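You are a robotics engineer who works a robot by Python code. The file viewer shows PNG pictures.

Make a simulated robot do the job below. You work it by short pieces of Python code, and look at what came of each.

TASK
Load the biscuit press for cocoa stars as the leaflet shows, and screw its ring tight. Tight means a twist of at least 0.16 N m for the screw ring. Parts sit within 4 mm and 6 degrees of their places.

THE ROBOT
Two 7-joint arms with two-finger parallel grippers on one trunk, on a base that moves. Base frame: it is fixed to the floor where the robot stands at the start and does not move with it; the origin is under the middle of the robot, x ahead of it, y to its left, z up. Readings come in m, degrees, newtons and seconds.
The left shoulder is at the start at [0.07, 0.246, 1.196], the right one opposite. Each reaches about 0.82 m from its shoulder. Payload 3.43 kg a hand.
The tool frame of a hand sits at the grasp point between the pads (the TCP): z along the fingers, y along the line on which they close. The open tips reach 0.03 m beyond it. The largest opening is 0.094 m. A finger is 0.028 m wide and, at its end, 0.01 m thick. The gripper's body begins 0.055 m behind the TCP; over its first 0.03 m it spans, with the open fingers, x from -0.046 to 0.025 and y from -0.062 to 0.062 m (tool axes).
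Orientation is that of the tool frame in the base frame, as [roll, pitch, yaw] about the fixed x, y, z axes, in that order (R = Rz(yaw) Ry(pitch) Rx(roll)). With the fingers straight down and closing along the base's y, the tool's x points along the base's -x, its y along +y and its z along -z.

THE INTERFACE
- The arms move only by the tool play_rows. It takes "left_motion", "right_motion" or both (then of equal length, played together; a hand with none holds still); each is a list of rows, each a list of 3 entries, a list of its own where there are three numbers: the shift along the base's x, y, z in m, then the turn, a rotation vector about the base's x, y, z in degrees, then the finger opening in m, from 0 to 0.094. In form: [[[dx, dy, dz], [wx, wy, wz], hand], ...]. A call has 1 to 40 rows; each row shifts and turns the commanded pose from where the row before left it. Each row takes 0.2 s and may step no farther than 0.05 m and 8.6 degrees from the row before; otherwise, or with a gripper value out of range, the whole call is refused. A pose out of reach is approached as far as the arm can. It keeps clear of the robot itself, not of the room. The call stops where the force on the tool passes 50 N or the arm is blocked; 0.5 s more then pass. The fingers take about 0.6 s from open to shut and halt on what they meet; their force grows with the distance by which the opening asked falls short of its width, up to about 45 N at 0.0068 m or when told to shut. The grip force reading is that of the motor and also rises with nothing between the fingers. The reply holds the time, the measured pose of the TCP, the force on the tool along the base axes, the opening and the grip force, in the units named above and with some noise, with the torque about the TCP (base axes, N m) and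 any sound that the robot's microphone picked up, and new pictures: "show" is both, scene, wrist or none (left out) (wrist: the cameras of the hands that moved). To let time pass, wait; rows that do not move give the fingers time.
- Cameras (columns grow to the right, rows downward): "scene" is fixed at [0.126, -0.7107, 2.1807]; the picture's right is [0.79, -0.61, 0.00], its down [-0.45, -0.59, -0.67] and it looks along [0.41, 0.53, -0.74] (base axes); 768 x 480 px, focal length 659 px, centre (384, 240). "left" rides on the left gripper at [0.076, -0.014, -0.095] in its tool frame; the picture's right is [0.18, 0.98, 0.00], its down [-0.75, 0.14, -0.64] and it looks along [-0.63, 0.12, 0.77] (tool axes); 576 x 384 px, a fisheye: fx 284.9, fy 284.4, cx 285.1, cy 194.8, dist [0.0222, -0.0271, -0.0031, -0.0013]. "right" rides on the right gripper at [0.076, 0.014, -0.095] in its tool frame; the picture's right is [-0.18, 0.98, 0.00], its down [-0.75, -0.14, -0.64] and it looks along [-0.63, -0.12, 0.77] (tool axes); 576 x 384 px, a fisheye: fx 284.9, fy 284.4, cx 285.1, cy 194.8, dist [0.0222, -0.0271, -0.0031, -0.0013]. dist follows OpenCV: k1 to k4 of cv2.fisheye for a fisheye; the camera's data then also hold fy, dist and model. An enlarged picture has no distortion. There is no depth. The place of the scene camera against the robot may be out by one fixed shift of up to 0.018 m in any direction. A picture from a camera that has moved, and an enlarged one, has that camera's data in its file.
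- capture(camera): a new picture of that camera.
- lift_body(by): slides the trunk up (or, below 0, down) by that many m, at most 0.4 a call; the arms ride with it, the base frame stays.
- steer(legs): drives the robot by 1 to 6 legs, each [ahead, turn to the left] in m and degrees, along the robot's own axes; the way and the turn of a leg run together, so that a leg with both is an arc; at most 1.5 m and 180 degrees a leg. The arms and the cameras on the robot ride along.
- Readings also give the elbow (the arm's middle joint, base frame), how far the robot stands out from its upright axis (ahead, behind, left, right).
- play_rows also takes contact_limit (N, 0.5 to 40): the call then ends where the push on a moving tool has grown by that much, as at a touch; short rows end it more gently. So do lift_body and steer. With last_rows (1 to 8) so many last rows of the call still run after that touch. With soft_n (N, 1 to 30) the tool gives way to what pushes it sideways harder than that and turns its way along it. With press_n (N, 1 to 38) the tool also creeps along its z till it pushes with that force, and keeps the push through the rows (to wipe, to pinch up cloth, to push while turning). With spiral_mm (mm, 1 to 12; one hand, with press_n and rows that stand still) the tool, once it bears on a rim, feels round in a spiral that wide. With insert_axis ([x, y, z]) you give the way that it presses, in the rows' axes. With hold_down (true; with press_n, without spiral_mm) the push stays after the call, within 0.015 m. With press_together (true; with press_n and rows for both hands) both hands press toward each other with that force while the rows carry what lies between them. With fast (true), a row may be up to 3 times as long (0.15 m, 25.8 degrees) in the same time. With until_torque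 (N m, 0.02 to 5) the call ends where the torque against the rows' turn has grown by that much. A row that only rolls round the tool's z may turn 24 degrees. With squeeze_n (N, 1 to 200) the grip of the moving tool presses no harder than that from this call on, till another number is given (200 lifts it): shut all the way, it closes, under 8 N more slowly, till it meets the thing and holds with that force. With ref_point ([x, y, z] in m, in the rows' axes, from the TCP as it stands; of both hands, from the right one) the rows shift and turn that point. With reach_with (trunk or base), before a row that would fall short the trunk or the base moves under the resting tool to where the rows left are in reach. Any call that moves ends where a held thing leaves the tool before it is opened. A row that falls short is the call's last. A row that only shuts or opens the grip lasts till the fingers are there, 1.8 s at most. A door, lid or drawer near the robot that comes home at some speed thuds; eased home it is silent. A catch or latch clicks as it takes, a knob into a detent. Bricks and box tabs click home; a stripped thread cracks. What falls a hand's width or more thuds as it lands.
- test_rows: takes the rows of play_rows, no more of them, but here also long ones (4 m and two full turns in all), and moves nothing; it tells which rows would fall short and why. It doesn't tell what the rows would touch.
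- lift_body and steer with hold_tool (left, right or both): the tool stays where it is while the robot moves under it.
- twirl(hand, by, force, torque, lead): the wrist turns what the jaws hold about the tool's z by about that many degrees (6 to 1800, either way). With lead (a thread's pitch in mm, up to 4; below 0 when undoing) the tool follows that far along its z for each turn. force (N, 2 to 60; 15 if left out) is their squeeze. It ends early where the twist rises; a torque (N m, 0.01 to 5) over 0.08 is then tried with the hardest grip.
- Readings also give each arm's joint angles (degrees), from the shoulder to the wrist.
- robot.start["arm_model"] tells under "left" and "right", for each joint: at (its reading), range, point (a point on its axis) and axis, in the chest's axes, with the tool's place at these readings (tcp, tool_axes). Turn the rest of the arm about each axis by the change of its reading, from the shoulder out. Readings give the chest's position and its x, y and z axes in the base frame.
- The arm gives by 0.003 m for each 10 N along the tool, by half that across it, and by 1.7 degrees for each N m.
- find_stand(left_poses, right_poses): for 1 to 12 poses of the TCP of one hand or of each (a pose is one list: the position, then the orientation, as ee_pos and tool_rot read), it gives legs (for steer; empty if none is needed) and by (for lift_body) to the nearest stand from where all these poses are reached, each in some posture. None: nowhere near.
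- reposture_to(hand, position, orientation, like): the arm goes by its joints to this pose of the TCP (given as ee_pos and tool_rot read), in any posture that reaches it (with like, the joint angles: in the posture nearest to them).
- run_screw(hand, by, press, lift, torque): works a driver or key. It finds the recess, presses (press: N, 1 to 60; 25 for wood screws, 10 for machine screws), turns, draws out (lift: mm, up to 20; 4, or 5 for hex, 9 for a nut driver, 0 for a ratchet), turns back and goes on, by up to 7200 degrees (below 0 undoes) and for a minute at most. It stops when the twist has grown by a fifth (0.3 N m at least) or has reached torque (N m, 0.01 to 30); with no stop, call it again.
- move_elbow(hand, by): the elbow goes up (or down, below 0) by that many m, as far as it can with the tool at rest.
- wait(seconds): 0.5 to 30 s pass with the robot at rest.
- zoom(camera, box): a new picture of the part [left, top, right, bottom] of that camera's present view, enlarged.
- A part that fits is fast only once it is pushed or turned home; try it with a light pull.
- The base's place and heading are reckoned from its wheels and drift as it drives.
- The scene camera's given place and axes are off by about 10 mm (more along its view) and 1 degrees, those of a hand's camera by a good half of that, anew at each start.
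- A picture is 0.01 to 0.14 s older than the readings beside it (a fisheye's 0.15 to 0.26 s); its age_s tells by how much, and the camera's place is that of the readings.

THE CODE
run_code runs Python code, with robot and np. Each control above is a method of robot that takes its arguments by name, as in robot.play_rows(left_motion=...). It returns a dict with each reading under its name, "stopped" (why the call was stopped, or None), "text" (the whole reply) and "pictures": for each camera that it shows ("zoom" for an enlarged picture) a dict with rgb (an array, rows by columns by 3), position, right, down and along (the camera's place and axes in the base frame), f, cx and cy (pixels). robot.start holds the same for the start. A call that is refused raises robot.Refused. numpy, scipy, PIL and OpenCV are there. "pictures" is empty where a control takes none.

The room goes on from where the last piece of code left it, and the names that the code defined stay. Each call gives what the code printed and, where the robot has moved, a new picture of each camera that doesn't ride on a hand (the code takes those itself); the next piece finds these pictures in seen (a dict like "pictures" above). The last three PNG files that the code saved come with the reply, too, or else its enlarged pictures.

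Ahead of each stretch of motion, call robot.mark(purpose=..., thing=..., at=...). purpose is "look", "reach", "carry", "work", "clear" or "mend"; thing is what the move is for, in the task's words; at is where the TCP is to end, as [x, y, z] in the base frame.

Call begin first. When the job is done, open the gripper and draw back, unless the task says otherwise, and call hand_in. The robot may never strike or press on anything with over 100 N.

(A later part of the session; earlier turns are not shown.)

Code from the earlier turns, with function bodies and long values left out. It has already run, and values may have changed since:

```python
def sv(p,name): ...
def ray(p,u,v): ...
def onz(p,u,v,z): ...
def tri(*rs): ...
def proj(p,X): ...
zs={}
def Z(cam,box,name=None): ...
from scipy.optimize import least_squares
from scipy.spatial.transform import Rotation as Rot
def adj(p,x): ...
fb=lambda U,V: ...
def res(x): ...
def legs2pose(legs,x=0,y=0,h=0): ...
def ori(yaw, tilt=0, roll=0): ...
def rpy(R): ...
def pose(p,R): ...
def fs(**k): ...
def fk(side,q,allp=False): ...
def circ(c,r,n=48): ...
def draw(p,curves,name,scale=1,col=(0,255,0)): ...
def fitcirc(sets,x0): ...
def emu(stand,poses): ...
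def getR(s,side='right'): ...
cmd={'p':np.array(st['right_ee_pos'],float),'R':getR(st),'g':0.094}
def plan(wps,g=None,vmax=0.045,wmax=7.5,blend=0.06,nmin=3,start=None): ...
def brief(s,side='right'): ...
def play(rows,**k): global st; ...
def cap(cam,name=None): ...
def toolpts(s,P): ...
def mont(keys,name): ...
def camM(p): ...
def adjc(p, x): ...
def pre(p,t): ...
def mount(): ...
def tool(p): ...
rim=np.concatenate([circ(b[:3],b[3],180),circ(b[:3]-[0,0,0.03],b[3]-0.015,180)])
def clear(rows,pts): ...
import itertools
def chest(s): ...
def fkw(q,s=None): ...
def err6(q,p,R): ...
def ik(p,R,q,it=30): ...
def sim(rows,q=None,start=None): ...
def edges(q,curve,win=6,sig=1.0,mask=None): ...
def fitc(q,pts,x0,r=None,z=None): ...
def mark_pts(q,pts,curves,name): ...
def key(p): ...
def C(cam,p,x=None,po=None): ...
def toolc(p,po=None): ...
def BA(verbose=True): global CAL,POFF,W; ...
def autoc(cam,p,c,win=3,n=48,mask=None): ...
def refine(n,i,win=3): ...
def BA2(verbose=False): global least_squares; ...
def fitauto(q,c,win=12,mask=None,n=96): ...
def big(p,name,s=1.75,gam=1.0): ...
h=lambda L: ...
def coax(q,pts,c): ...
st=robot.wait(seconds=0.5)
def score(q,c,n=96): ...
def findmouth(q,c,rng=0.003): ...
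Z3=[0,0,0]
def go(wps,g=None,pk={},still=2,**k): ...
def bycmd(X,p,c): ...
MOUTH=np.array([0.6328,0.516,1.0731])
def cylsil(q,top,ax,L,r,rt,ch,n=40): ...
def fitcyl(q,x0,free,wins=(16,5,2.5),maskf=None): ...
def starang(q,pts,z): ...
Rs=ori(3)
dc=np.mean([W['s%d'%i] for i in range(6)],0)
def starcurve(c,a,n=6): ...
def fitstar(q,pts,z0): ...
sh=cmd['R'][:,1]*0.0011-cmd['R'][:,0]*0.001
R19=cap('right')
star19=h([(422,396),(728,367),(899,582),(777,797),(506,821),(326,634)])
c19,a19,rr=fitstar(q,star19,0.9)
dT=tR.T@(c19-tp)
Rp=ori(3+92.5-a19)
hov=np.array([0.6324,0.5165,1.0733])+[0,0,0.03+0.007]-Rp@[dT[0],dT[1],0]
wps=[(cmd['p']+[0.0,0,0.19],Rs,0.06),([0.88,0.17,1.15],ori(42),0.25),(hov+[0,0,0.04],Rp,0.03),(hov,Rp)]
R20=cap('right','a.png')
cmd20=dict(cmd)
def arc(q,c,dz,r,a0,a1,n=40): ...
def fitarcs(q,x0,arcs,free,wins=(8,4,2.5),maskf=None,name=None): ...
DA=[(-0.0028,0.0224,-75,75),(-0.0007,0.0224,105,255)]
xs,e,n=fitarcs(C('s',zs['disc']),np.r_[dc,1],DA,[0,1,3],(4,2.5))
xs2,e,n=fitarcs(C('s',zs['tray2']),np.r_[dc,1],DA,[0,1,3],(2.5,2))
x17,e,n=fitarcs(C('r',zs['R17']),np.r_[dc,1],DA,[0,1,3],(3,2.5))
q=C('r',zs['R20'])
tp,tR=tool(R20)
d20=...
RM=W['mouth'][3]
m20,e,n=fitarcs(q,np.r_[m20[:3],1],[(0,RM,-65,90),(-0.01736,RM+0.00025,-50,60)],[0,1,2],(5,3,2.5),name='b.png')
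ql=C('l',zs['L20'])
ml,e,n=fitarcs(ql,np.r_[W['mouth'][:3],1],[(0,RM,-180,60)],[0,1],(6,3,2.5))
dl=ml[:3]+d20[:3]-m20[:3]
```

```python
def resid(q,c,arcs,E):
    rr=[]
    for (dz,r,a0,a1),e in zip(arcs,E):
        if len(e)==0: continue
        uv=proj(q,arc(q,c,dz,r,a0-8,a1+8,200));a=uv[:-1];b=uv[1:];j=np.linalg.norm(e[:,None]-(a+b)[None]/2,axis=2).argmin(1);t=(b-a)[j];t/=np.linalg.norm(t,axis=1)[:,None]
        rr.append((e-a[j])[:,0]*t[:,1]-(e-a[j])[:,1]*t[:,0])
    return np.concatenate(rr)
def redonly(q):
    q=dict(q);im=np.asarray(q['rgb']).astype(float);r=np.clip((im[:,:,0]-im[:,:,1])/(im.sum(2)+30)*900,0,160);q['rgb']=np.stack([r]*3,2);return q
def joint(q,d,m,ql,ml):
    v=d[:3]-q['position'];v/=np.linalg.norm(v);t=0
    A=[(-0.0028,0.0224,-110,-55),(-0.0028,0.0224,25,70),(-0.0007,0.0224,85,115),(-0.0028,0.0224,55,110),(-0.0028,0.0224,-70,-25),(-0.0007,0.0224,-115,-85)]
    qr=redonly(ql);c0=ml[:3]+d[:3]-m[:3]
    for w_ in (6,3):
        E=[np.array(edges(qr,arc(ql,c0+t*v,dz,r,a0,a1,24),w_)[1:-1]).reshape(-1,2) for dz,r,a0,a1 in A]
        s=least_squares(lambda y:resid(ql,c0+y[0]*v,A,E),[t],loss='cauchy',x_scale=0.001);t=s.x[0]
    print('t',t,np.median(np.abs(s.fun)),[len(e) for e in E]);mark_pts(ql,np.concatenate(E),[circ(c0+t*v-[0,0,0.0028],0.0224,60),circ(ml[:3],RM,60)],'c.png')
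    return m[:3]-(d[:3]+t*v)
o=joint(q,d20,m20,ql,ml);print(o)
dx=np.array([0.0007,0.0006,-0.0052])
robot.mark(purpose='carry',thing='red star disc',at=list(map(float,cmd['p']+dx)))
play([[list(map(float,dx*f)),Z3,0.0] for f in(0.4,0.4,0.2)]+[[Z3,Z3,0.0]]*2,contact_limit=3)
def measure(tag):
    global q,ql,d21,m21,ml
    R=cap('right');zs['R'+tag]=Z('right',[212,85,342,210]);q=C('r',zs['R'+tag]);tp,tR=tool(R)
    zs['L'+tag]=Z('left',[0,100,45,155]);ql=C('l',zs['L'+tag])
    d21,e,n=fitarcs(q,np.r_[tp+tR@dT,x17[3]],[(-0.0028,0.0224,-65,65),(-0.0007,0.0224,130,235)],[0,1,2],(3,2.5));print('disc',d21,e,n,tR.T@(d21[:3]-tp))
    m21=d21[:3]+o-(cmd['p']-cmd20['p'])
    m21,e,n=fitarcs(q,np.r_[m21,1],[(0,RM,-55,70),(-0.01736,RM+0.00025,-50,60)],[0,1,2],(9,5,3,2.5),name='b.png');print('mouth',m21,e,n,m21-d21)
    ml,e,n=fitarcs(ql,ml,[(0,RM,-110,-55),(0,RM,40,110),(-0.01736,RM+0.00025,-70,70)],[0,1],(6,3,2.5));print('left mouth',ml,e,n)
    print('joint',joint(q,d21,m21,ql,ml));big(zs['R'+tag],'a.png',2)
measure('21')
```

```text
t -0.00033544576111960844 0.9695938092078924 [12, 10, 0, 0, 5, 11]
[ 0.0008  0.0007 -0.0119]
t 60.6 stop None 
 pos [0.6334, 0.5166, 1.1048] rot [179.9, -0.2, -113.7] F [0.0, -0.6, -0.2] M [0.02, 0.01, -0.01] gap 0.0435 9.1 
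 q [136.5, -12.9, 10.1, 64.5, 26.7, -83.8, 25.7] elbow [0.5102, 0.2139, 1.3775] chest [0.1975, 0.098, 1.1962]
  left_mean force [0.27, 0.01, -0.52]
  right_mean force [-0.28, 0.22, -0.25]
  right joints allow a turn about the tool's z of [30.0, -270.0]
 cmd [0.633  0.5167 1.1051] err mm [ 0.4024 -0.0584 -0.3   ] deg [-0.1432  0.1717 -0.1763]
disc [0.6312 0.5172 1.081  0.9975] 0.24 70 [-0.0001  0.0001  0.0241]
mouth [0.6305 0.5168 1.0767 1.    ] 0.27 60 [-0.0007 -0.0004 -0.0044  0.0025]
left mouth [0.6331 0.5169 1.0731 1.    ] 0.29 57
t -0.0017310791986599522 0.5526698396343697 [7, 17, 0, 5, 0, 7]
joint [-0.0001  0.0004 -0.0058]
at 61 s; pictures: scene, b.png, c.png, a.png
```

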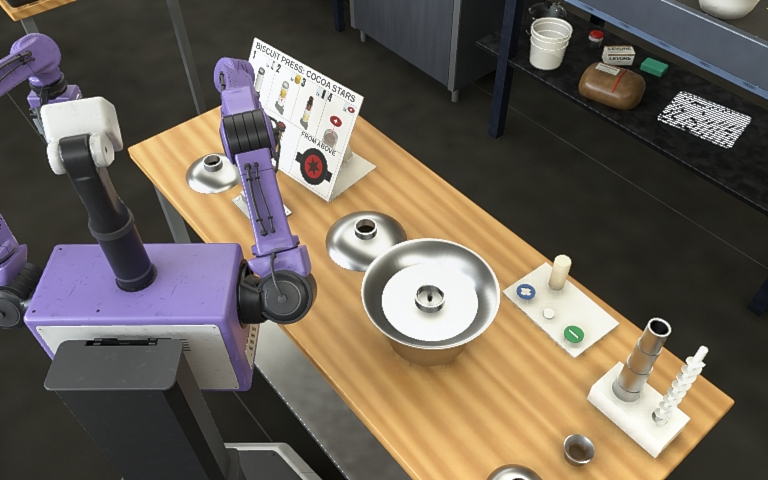

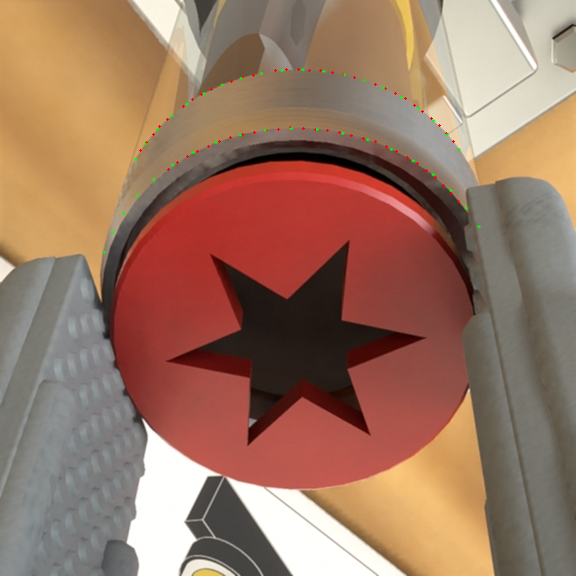

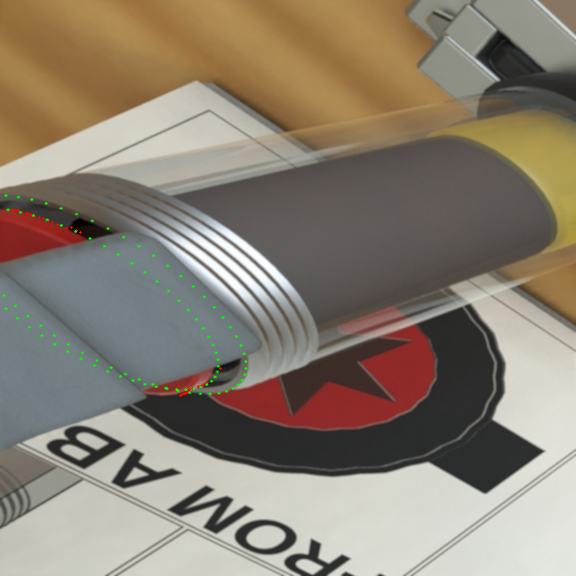

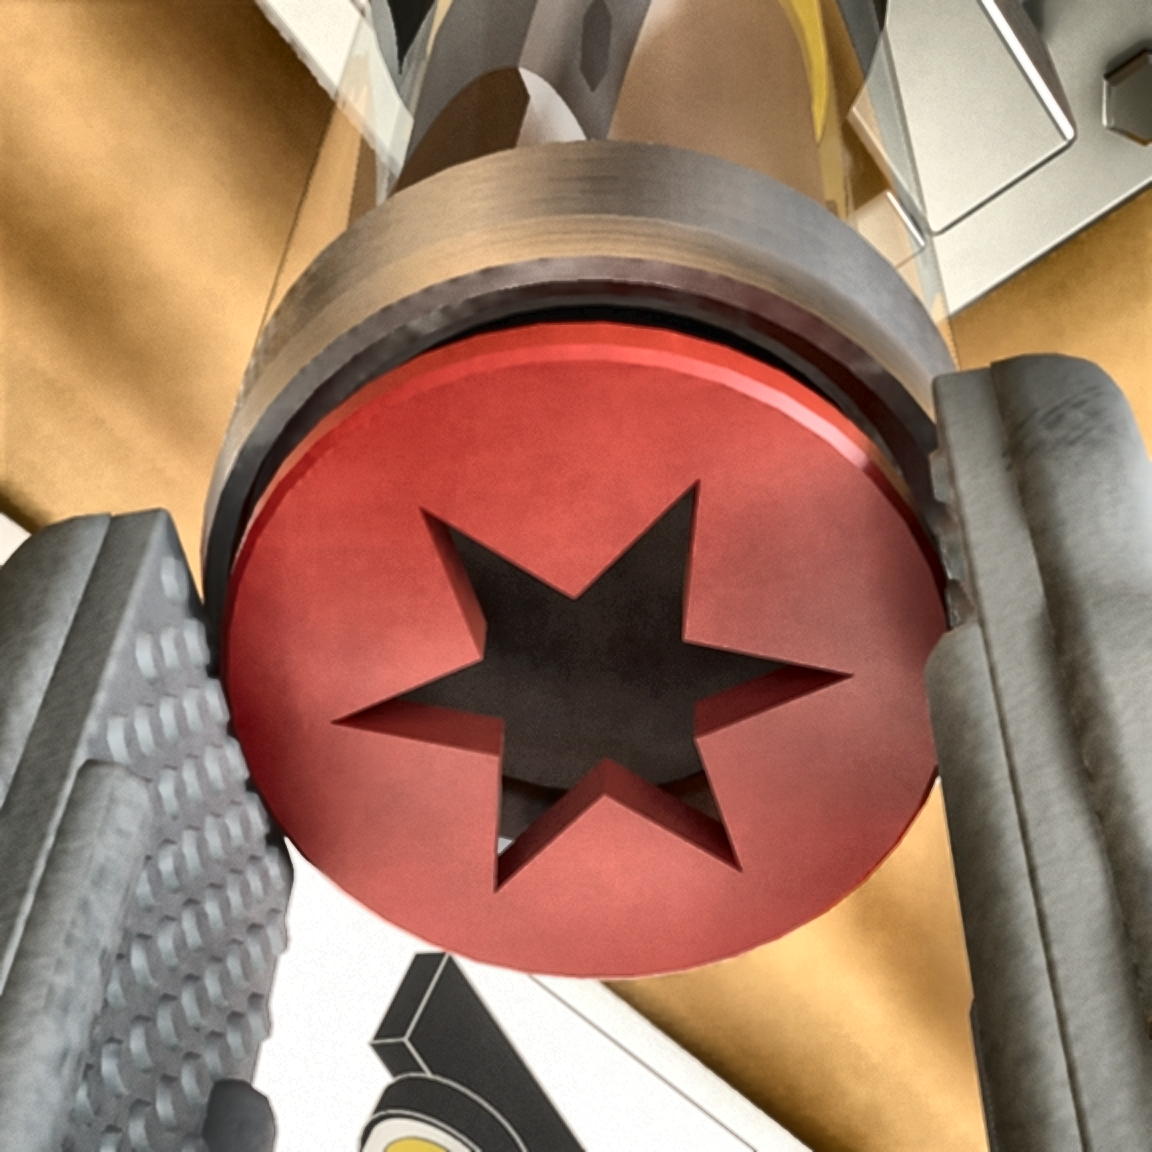

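```python
robot.mark(purpose='clear',thing='red star disc',at=list(map(float,cmd['p'])))
play([[[0,0.0003,-0.0002],Z3,0.0]]+[[Z3,Z3,0.052]]*4)
R22=cap('right');cmd22=dict(cmd);zs['R22']=Z('right',[212,85,342,210]);big(zs['R22'],'a.png',2)
zs['L22']=Z('left',[0,100,45,155],'b.png')
```

```text
t 61.9 stop None 
 pos [0.6335, 0.5168, 1.1045] rot [179.9, -0.2, -113.7] F [0.0, 0.3, 0.6] M [-0.02, -0.01, -0.02] gap 0.0518 0.1 
 q [136.4, -13.0, 10.1, 64.4, 26.7, -83.9, 25.7] elbow [0.5102, 0.2139, 1.3775] chest [0.1975, 0.098, 1.1962]
  left_mean force [-0.02, 0.29, 0.21]
  right_mean force [0.4, 0.03, -0.18]
  right joints allow a turn about the tool's z of [30.0, -270.0]
 cmd [0.633  0.517  1.1049] err mm [ 0.5024 -0.1584 -0.4   ] deg [-0.1432  0.1717 -0.1763]
at 62 s; pictures: scene, a.png, b.png
```

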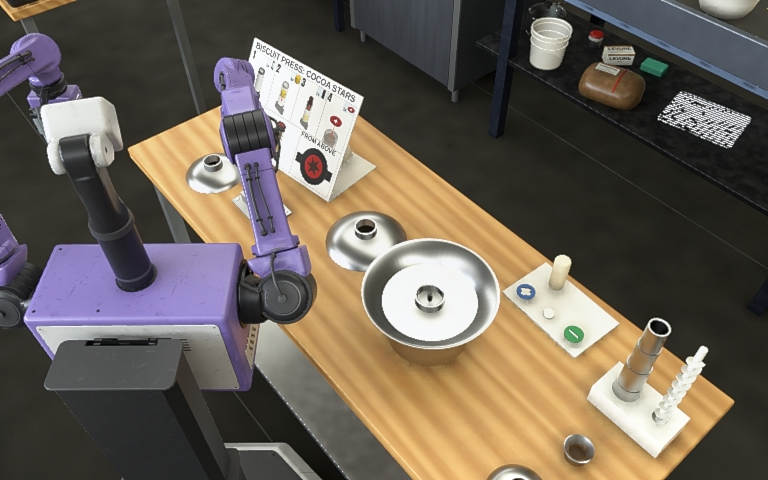

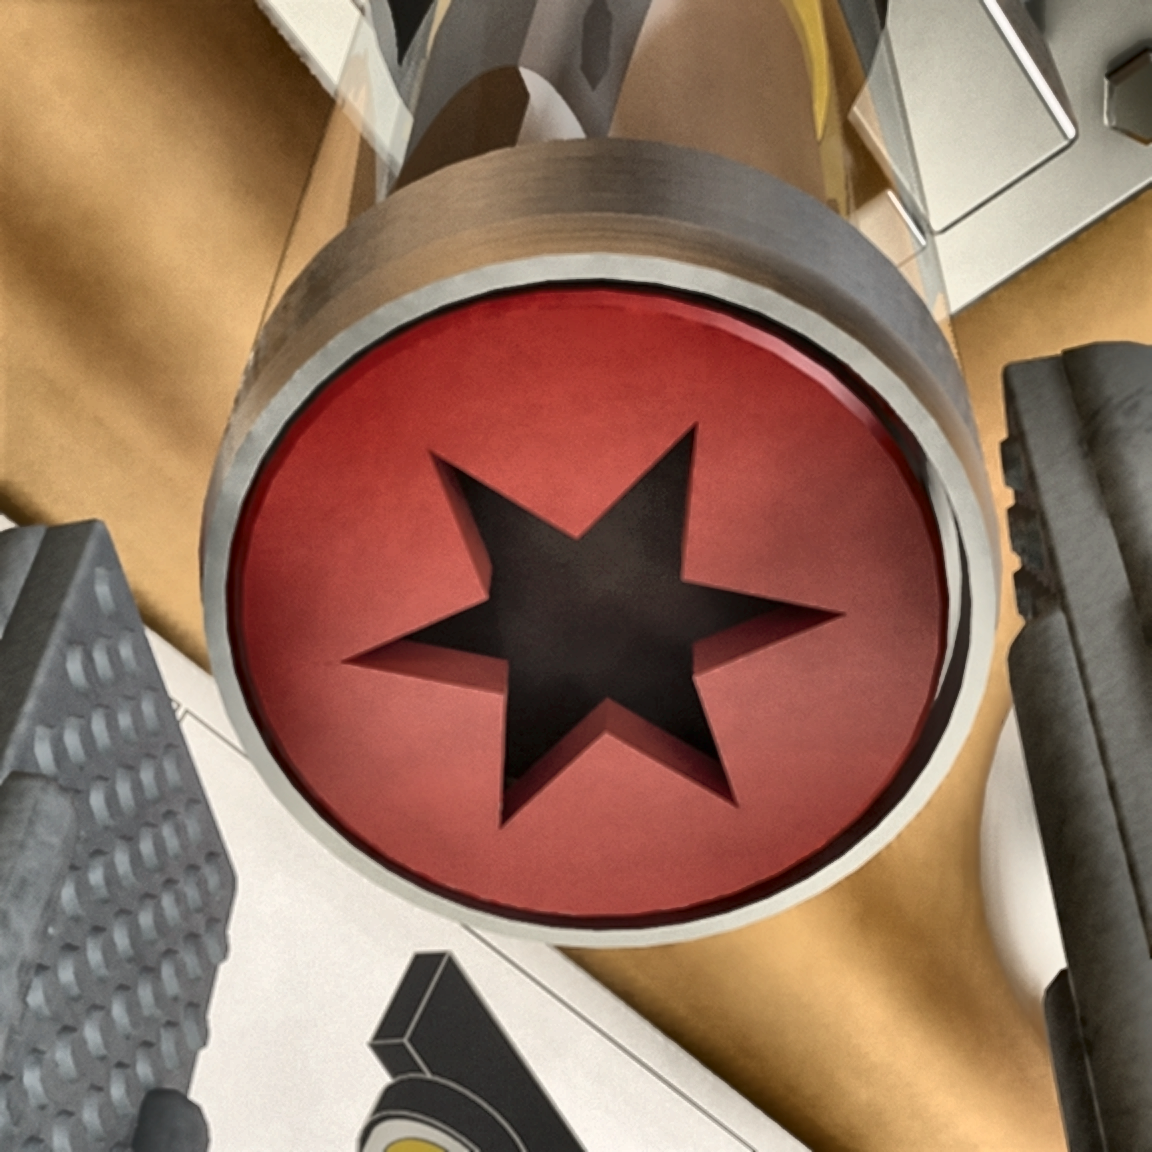

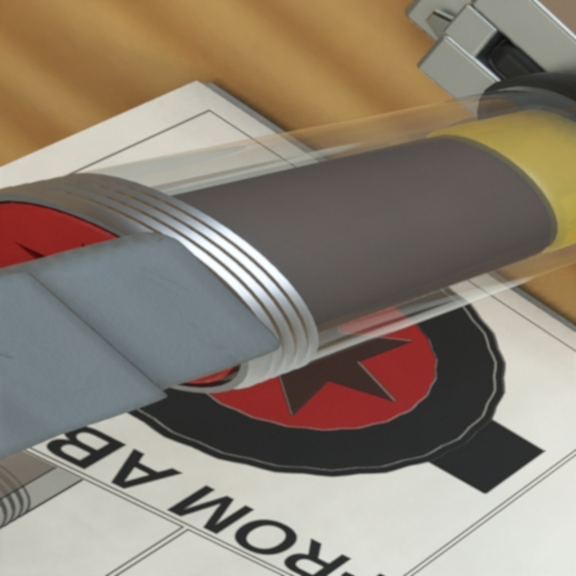

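```python
q=C('r',zs['R22']);tp,tR=tool(R22)
m22,e=fitc(q,h([(600,254),(205,600),(996,600),(605,948)]),W['mouth'],r=RM);m22,e,_=fitauto(q,m22,3);print(m22,e,bycmd(m22,R22,cmd))
c22=fitstar(q,h([(428,449),(698,421),(847,614),(740,808),(500,829),(340,661)]),1.073);print(c22,c22[0]-m22[:3])
MOUTH=bycmd(m22,R22,cmd)
rg=np.array([0.5375,0.2795,0.9145])
for yg in (66,100,130):
  for ye in (66,150,200):
    wps=[(cmd['p']+[0.0,0,0.035],None,0.025),(rg+[0.02,0.05,0.2],None,0.12),(rg+[0,0,0.04],ori(yg))]
    rows=plan(wps,0.082);n=len(rows)
    a=Rot.from_matrix(ori(ye)@ori(yg).T).as_rotvec(degrees=True)
    more=[[[0,0,-0.04],Z3,0.082],[[0,0,0.22],list(map(float,a/2)),0.06],[list(map(float,MOUTH+[0,0,0.06]-rg-[0,0,0.22])),list(map(float,a/2)),0.06],[[0,0,-0.03],Z3,0.06],[Z3,[0,0,-120],0.06]]
    print(yg,ye,n,robot.test_rows(right_motion=rows+more)['text'][:200])
```

```text
[0.6312 0.518  1.0732 0.0247] 0.019282802164097973 [0.6328 0.5175 1.0732]
(array([0.6311, 0.5172, 1.0747]), np.float64(32.15845529539153), array([0.0158, 0.0159, 0.0158, 0.0159, 0.0158, 0.0159])) [-0.0001 -0.0009  0.0015]
66 66 12 every row is in reach
66 150 12 every row is in reach
66 200 12 every row is in reach
100 66 12 every row is in reach
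100 150 12 every row is in reach
100 200 12 every row is in reach
130 66 12 every row is in reach
130 150 12 every row is in reach
130 200 12 every row is in reach
at 62 s; pictures: scene
```

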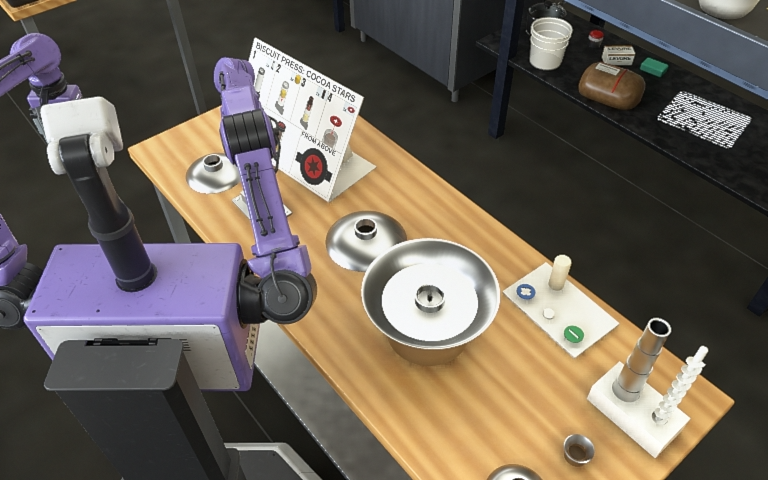

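```python
Rr=ori(125)
wps=[(cmd['p']+[-0.003,-0.008,0.03],None,0.02),(rg+[0.02,0.05,0.19],None,0.12),(rg+[0,0,0.045],Rr)]
robot.mark(purpose='reach',thing='screw ring',at=list(map(float,rg)))
go(wps,0.082)
R23=cap('right','a.png');cmd23=dict(cmd);zs['R23']=Z('right',[215,55,355,185]);q=C('r',zs['R23'])
big(zs['R23'],'b.png',2)
zs['S23']=Z('scene',[198,130,358,300],'c.png')
```

```text
t 64.7 stop None 
 pos [0.5375, 0.2801, 0.9605] rot [179.8, -0.3, -55.3] F [0.8, -0.5, -0.6] M [-0.01, 0.01, 0.02] gap 0.0818 0.0 
 q [155.4, -0.4, 17.9, 134.4, -11.4, -26.9, -32.1] elbow [0.5181, 0.1246, 1.4449] chest [0.1975, 0.098, 1.1962]
  left_mean force [-0.26, -0.24, -0.02]
  right_mean force [-0.11, -0.11, -0.65]
  right joints allow a turn about the tool's z of [100.0, -200.0]
 cmd [0.5375 0.2795 0.9595] err mm [0.  0.6 1. ] deg [-0.3605 -0.0073 -0.3005]
at 65 s; pictures: scene, a.png, b.png, c.png
```

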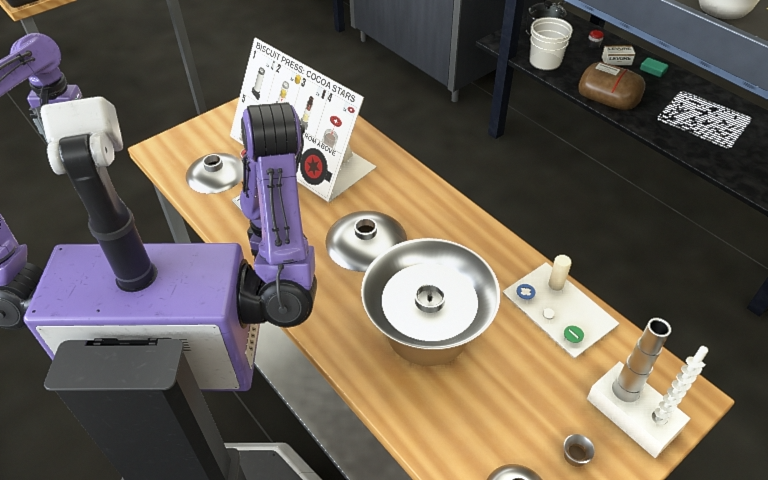

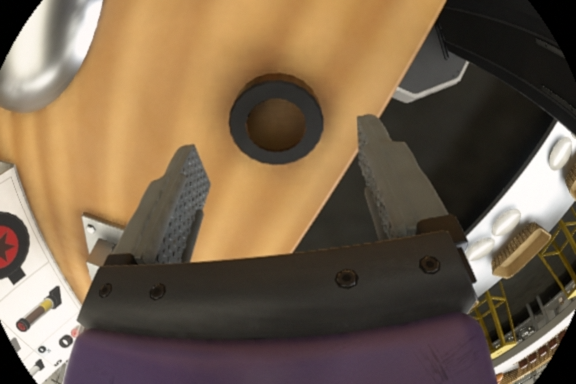

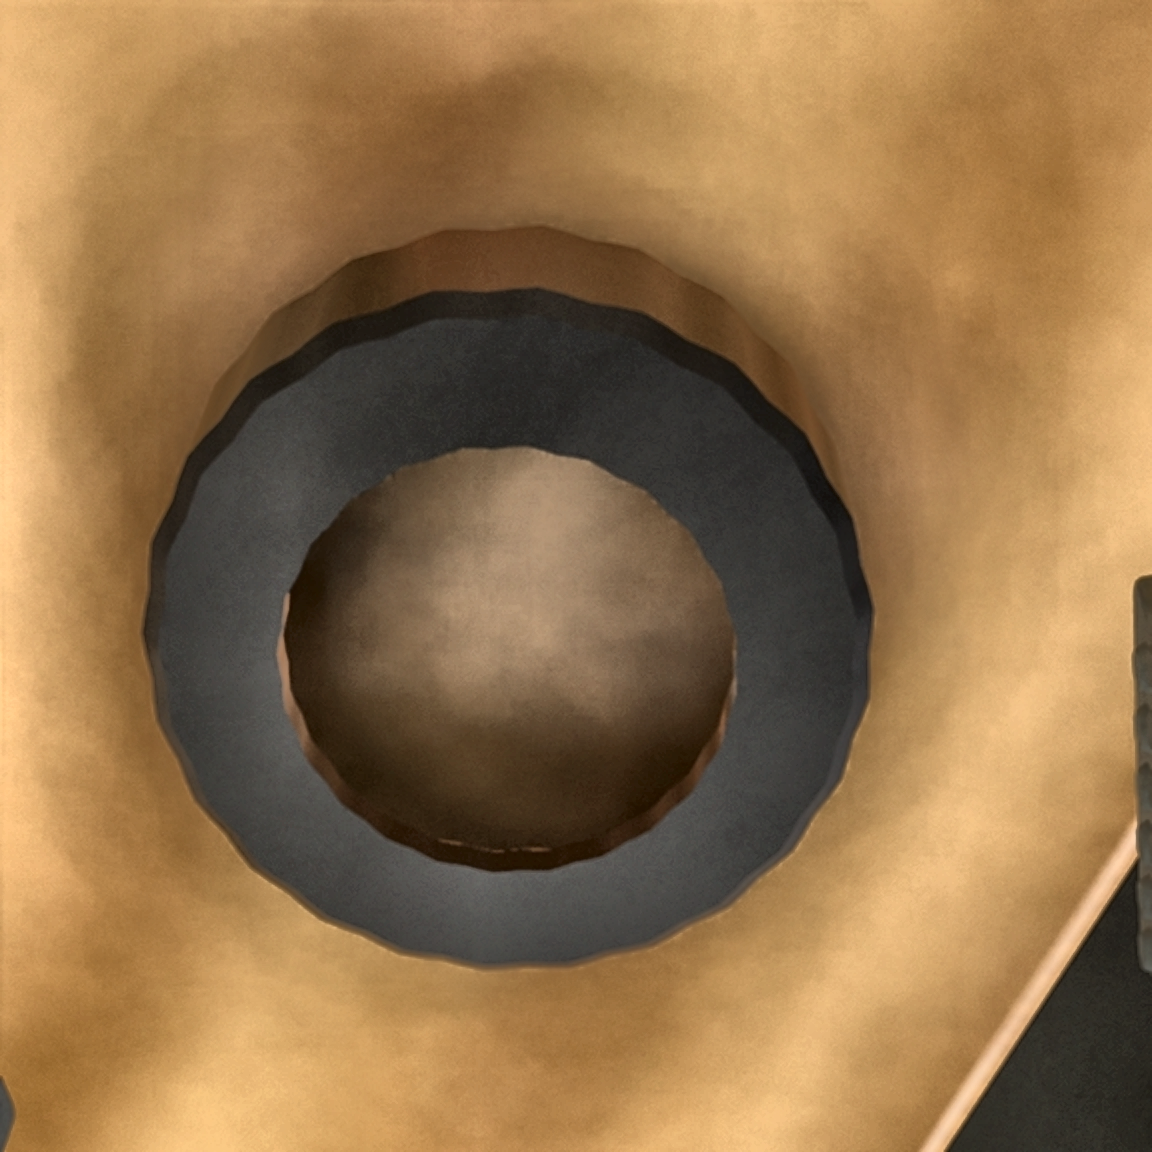

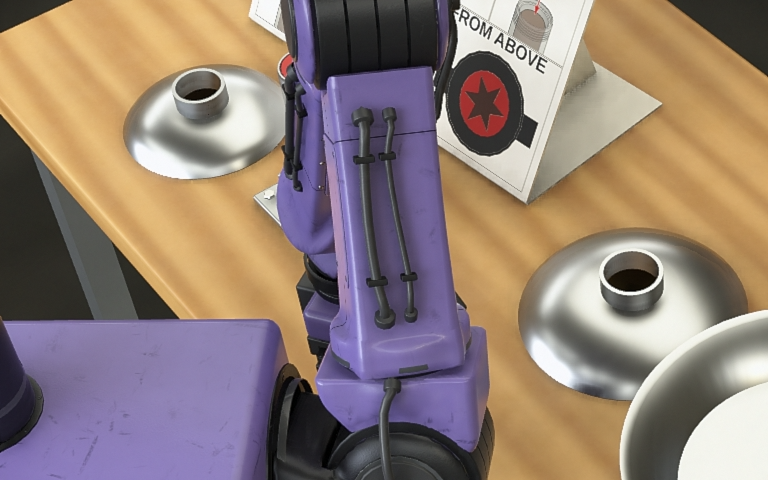

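```python
qs=C('s',zs['ring'])
for z_ in (0.896,0.898,0.900):
    a_,e=fitc(qs,[(340,235),(388,195),(432,227),(384,266)],[0.537,0.28,z_,0.019],z=z_);o_=autoc('s',zs['ring'],a_)
    b_,e=fitc(q,h([(276,650),(505,447),(738,650),(510,871)]),a_,z=z_);o2=autoc('r',zs['R23'],b_)
r23,e=fitc(q,o2[2],b_,z=0.898);print(r23,bycmd(r23,R23,cmd))
print('outer',coax(q,h([(145,620),(874,620),(500,290),(250,382),(760,400)]),r23))
print('bottom',[np.linalg.norm(onz(q,*h([(500,227)])[0],r23[2]-t)[:2]-r23[:2]) for t in (0.016,0.018,0.02)])
rs,_=fitc(qs,o_[2],a_,z=0.898);draw(qs,[circ(rs[:3]-[0,0,0.018],0.0302),circ(rs[:3]-[0,0,0.0015],0.0302)],'a.png',2)
zs['L23']=Z('left',[0,100,45,155],'b.png')
```

```text
s [0.5378 0.2822 0.896  0.0184] 0.085 48
r [0.5378 0.2823 0.896  0.0186] 0.023 42
s [0.5372 0.2807 0.898  0.0184] 0.085 48
r [0.5381 0.2813 0.898  0.0184] 0.017 41
s [0.5365 0.2792 0.9    0.0184] 0.084 48
r [0.5385 0.2804 0.9    0.0182] 0.024 42
[0.5381 0.2813 0.898  0.0184] [0.5392 0.2805 0.8983]
outer (np.float64(-0.74), np.float64(29.35), array([-0.16,  0.22,  0.14,  0.21, -0.4 ]))
bottom [np.float64(0.029707089316932396), np.float64(0.02917544751101259), np.float64(0.02864406063809918)]
at 65 s; pictures: a.png, b.png
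```

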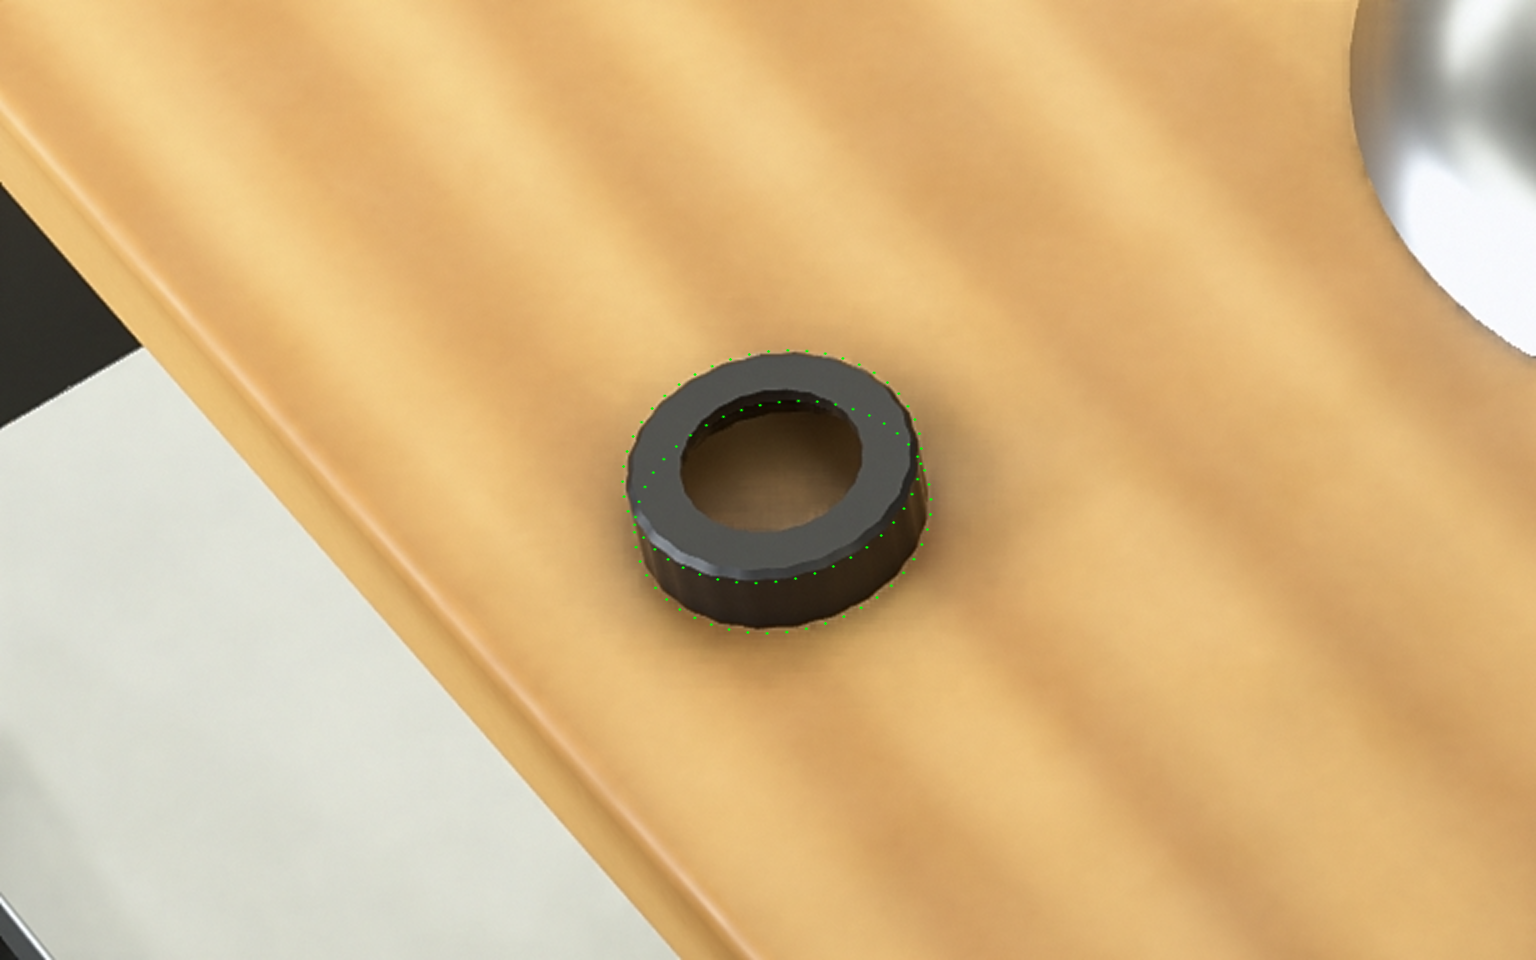

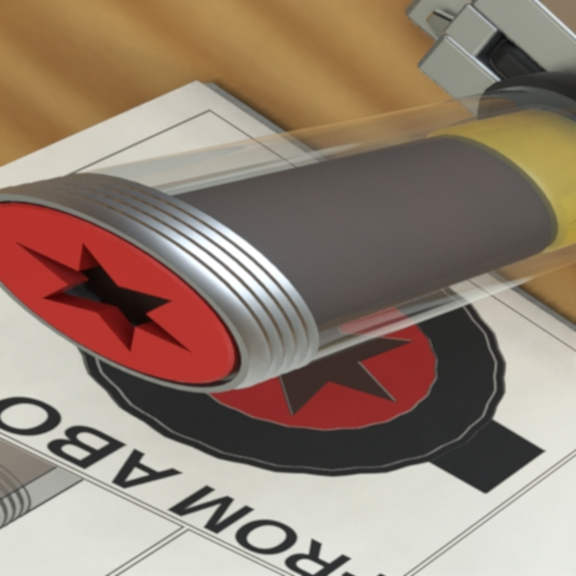

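```python
RH=0.0184
rg=np.array([0.5392,0.2805,0.9140])
robot.mark(purpose='reach',thing='screw ring',at=list(map(float,rg)))
go([(rg,None)],vmax=0.02,still=2)
def ringmeas(tag,guessT,name='a.png',win=14):
    global q,tp,tR
    R=cap('right');zs['R'+tag]=Z('right',[200,90,355,235]);q=C('r',zs['R'+tag]);tp,tR=tool(R)
    c,e,pts=fitauto(q,np.r_[tp+tR@guessT,RH],win);T=tR.T@(c[:3]-tp);print('ring',c,e,len(pts),'in tool',T)
    mark_pts(q,pts,[circ(c[:3]-[0,0,0.001],0.0294),circ(c[:3]-[0,0,0.017],0.0294)],name);return c,T,R
c24,T24,R24=ringmeas('24',[0,0,0.0165])
```

```text
t 66.0 stop None 
 pos [0.5394, 0.2796, 0.9144] rot [179.8, -0.3, -55.3] F [0.5, 0.1, 0.3] M [-0.02, 0.0, 0.0] gap 0.0818 0.1 
 q [146.4, -4.7, 15.8, 132.0, -14.6, -18.0, -33.4] elbow [0.522, 0.1669, 1.4211] chest [0.1975, 0.098, 1.1962]
  left_mean force [-0.02, 0.17, 0.24]
  right_mean force [0.03, -0.02, 0.07]
  right joints allow a turn about the tool's z of [90.0, -200.0]
 cmd [0.5392 0.2805 0.914 ] err mm [ 0.2 -0.9  0.4] deg [-0.3605 -0.0073 -0.3005]
ring [0.5379 0.2806 0.8978 0.0184] 0.07228040388909673 92 in tool [-0.0005 -0.      0.0161]
at 66 s; pictures: scene, a.png
```

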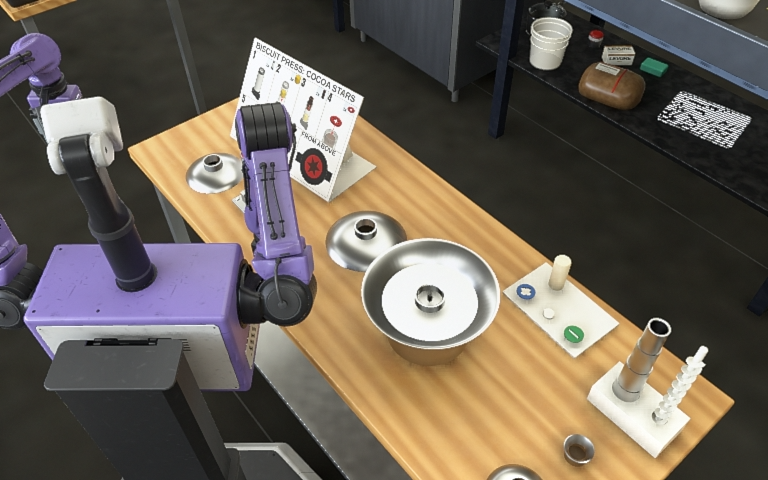

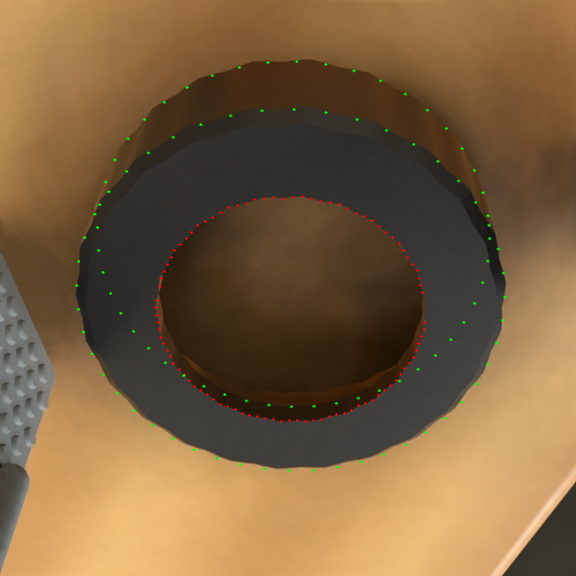

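```python
robot.mark(purpose='reach',thing='screw ring',at=list(map(float,cmd['p'])))
sh=cmd['R'][:,0]*T24[0]
play([[list(map(float,sh)),[0.25,0,0],0.068],[Z3,Z3,0.0],[Z3,Z3,0.0]],squeeze_n=20)
c25,T25,R25=ringmeas('25',[0,0,0.0161],'c.png',8)
assert 0.054<st['right_finger_gap']<0.061
Re=Rot.from_rotvec([0.12,-0.15,0],degrees=True).as_matrix()@ori(230)
hov=MOUTH+[0,0,T25[2]+0.017+0.012]
wps=[(cmd['p']+[0.005,0.015,0.215],None,0.1),(hov+[0,0,0.025],Re,0.03),(hov,Re)]
rows=plan(wps);print(len(rows),robot.test_rows(right_motion=rows+[[[0,0,-0.02],Z3,0.0],[Z3,[0,0,-90],0.0],[Z3,[0,0,-90],0.0]])['text'])
P=cmd['p']+np.cumsum([r_[0] for r_ in rows],0);print(np.c_[np.linalg.norm(P[:,:2]-MOUTH[:2],axis=1),P[:,2]-0.033-MOUTH[2]].T)
```

```text
t 68.0 stop None 
 pos [0.5395, 0.2806, 0.9134] rot [-179.9, -0.2, -55.3] F [-0.7, 0.4, 0.1] M [-0.01, 0.01, 0.03] gap 0.0582 17.9 
 q [146.4, -5.0, 15.9, 132.1, -14.7, -17.5, -33.4] elbow [0.5219, 0.168, 1.4218] chest [0.1975, 0.098, 1.1962]
  left_mean force [0.23, 0.0, -0.14]
  right_mean force [0.05, 0.43, 0.3]
  right joints allow a turn about the tool's z of [90.0, -200.0]
 cmd [0.5389 0.2809 0.914 ] err mm [ 0.595  -0.3213 -0.6   ] deg [-0.357  -0.1957 -0.3003]
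ring [0.5376 0.2809 0.8976 0.0184] 0.07648702185554523 91 in tool [0.0003 0.0001 0.0154]
18 every row is in reach
[[ 0.2541  0.2528  0.2509  0.2488  0.2466  0.2432  0.2343  0.2182  0.1951
   0.1678  0.1389  0.1097  0.0806  0.0514  0.0222  0.0034  0.      0.    ]
 [-0.1854 -0.1689 -0.1427 -0.1135 -0.0844 -0.0554 -0.0276 -0.0034  0.0142
   0.0244  0.0285  0.0302  0.0318  0.0335  0.0348  0.0274  0.0156  0.0114]]
at 68 s; pictures: scene, c.png
```

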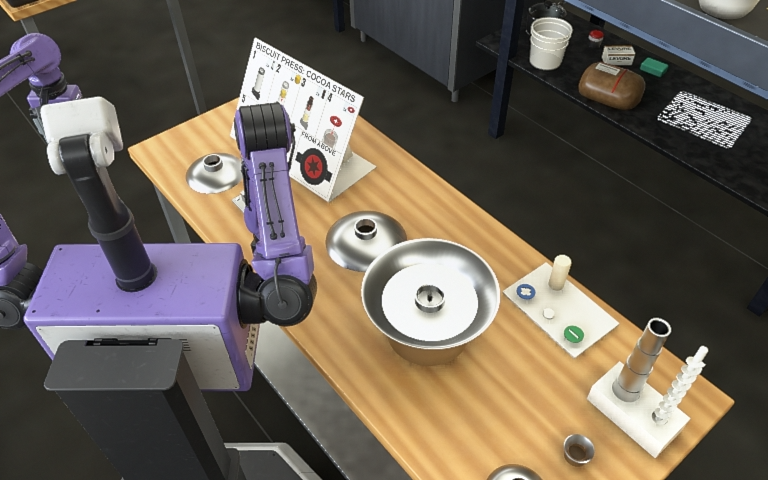

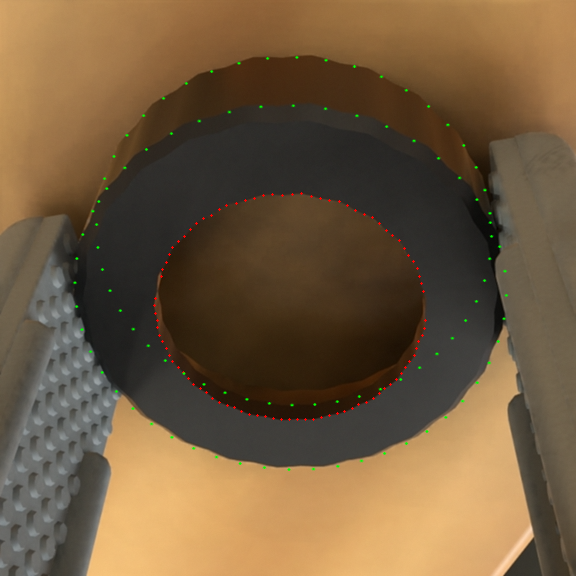

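```python
hov=MOUTH+[0,0,T25[2]+0.017+0.017]
wps=[(cmd['p']+[0.005,0.015,0.22],None,0.1),(hov+[0,0,0.02],Re,0.03),(hov,Re)]
robot.mark(purpose='carry',thing='screw ring',at=list(map(float,hov-[0,0,0.023])))
go(wps,still=3)
c26,T26,R26=ringmeas('26',T25,'c.png',4);cmd26=dict(cmd);sv(R26,'c.png')
zs['R26m']=Z('right',[205,70,355,215]);qm=C('r',zs['R26m'])
mg=MOUTH+tp-cmd['p']
draw(qm,[circ(mg,RM),arc(qm,mg,-0.01736,RM+0.00025,-70,70,20),circ(c26[:3],RH)],'a.png',2)
zs['L26']=Z('left',[0,100,50,165],'b.png')
print(Rot.from_matrix(tR@ori(230).T).as_rotvec(degrees=True))
```

```text
t 72.3 stop None 
 pos [0.6332, 0.5174, 1.1229] rot [179.8, -0.3, 49.9] F [0.4, -0.3, 0.6] M [0.03, 0.03, 0.01] gap 0.0582 17.5 
 q [125.4, 9.4, 48.7, 63.6, -14.5, -96.3, -111.5] elbow [0.6083, 0.1829, 1.3483] chest [0.1975, 0.098, 1.1959]
  left_mean force [0.04, 0.24, -0.22]
  right_mean force [-0.44, 0.18, -0.2]
  right joints allow a turn about the tool's z of [220.0, -110.0]
 cmd [0.6328 0.5175 1.1226] err mm [ 0.4101 -0.1279  0.2621] deg [-0.0189 -0.196  -0.1008]
ring [0.6306 0.5175 1.107  0.0184] 0.07675490332473972 92 in tool [-0.0001  0.      0.0159]
[ 0.3525 -0.4686  0.123 ]
at 72 s; pictures: scene, c.png, a.png, b.png
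```

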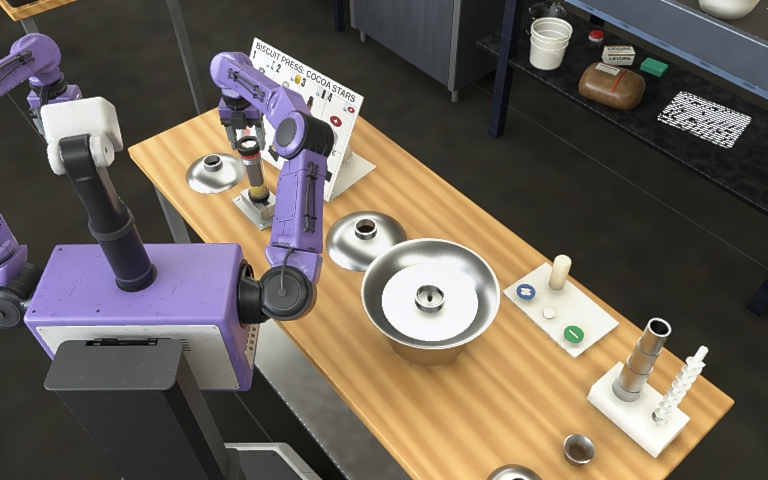

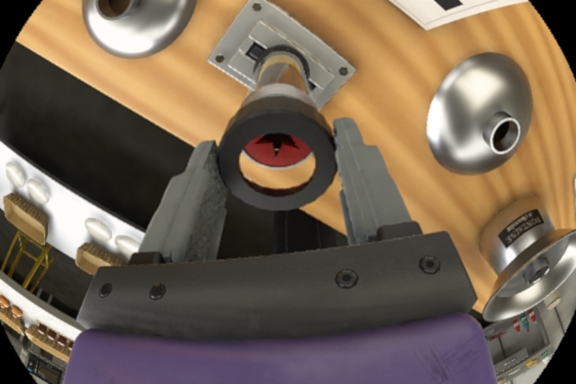

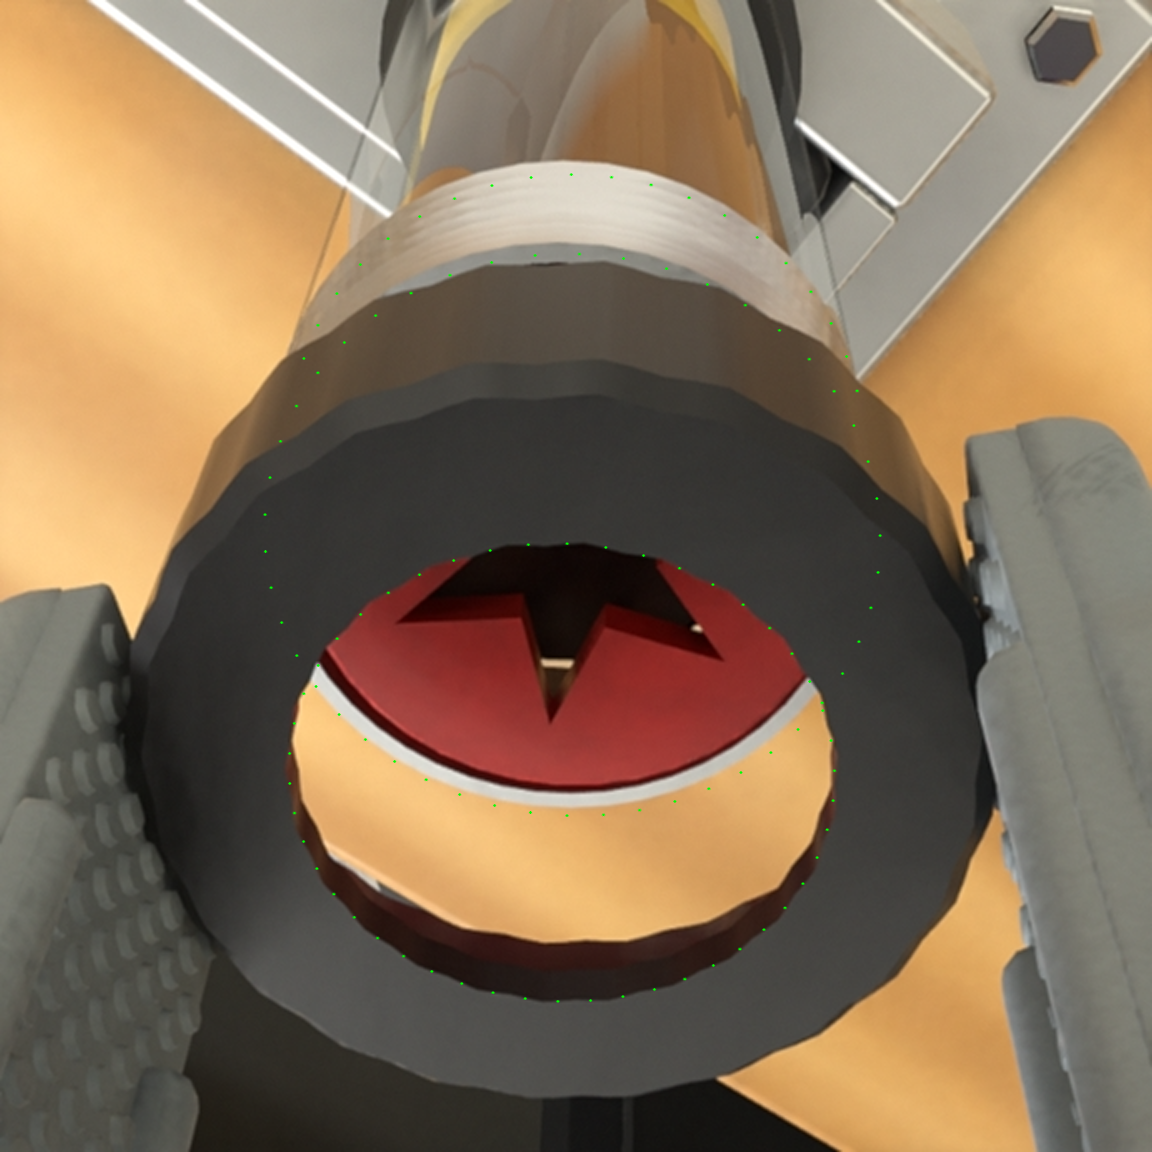

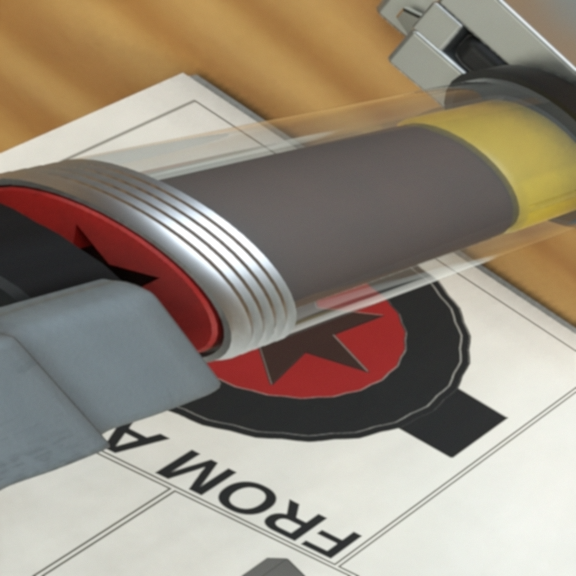

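```python
m26,e,n=fitarcs(qm,np.r_[mg+[0.0001,0.0012,0],1],[(0,RM,-30,30),(0,RM,125,235),(-0.01736,RM+0.00025,-55,55)],[0,1,2],(4,3,2.5),name='b.png');print(m26,e,n,m26[:3]-c26[:3])
zs['S26']=Z('scene',[217,128,281,168]);qs=C('s',zs['S26'])
ms,e,n=fitarcs(qs,np.r_[W['mouth'][:3],1],[(0,RM,-60,60),(-0.01736,RM+0.00025,-70,70)],[0,1],(4,2.5));print(ms,e,n)
cs_=ms[:3]+c26[:3]-m26[:3]
draw(qs,[circ(ms[:3],RM),circ(cs_,RH),circ(cs_-[0,0,0.017],0.0294)],'a.png',2)
```

```text
[0.6311 0.5187 1.0739 1.    ] 0.27 78 [ 0.0005  0.0012 -0.0331]
[0.632  0.5188 1.0731 1.    ] 0.42 45
at 72 s; pictures: b.png, a.png
```

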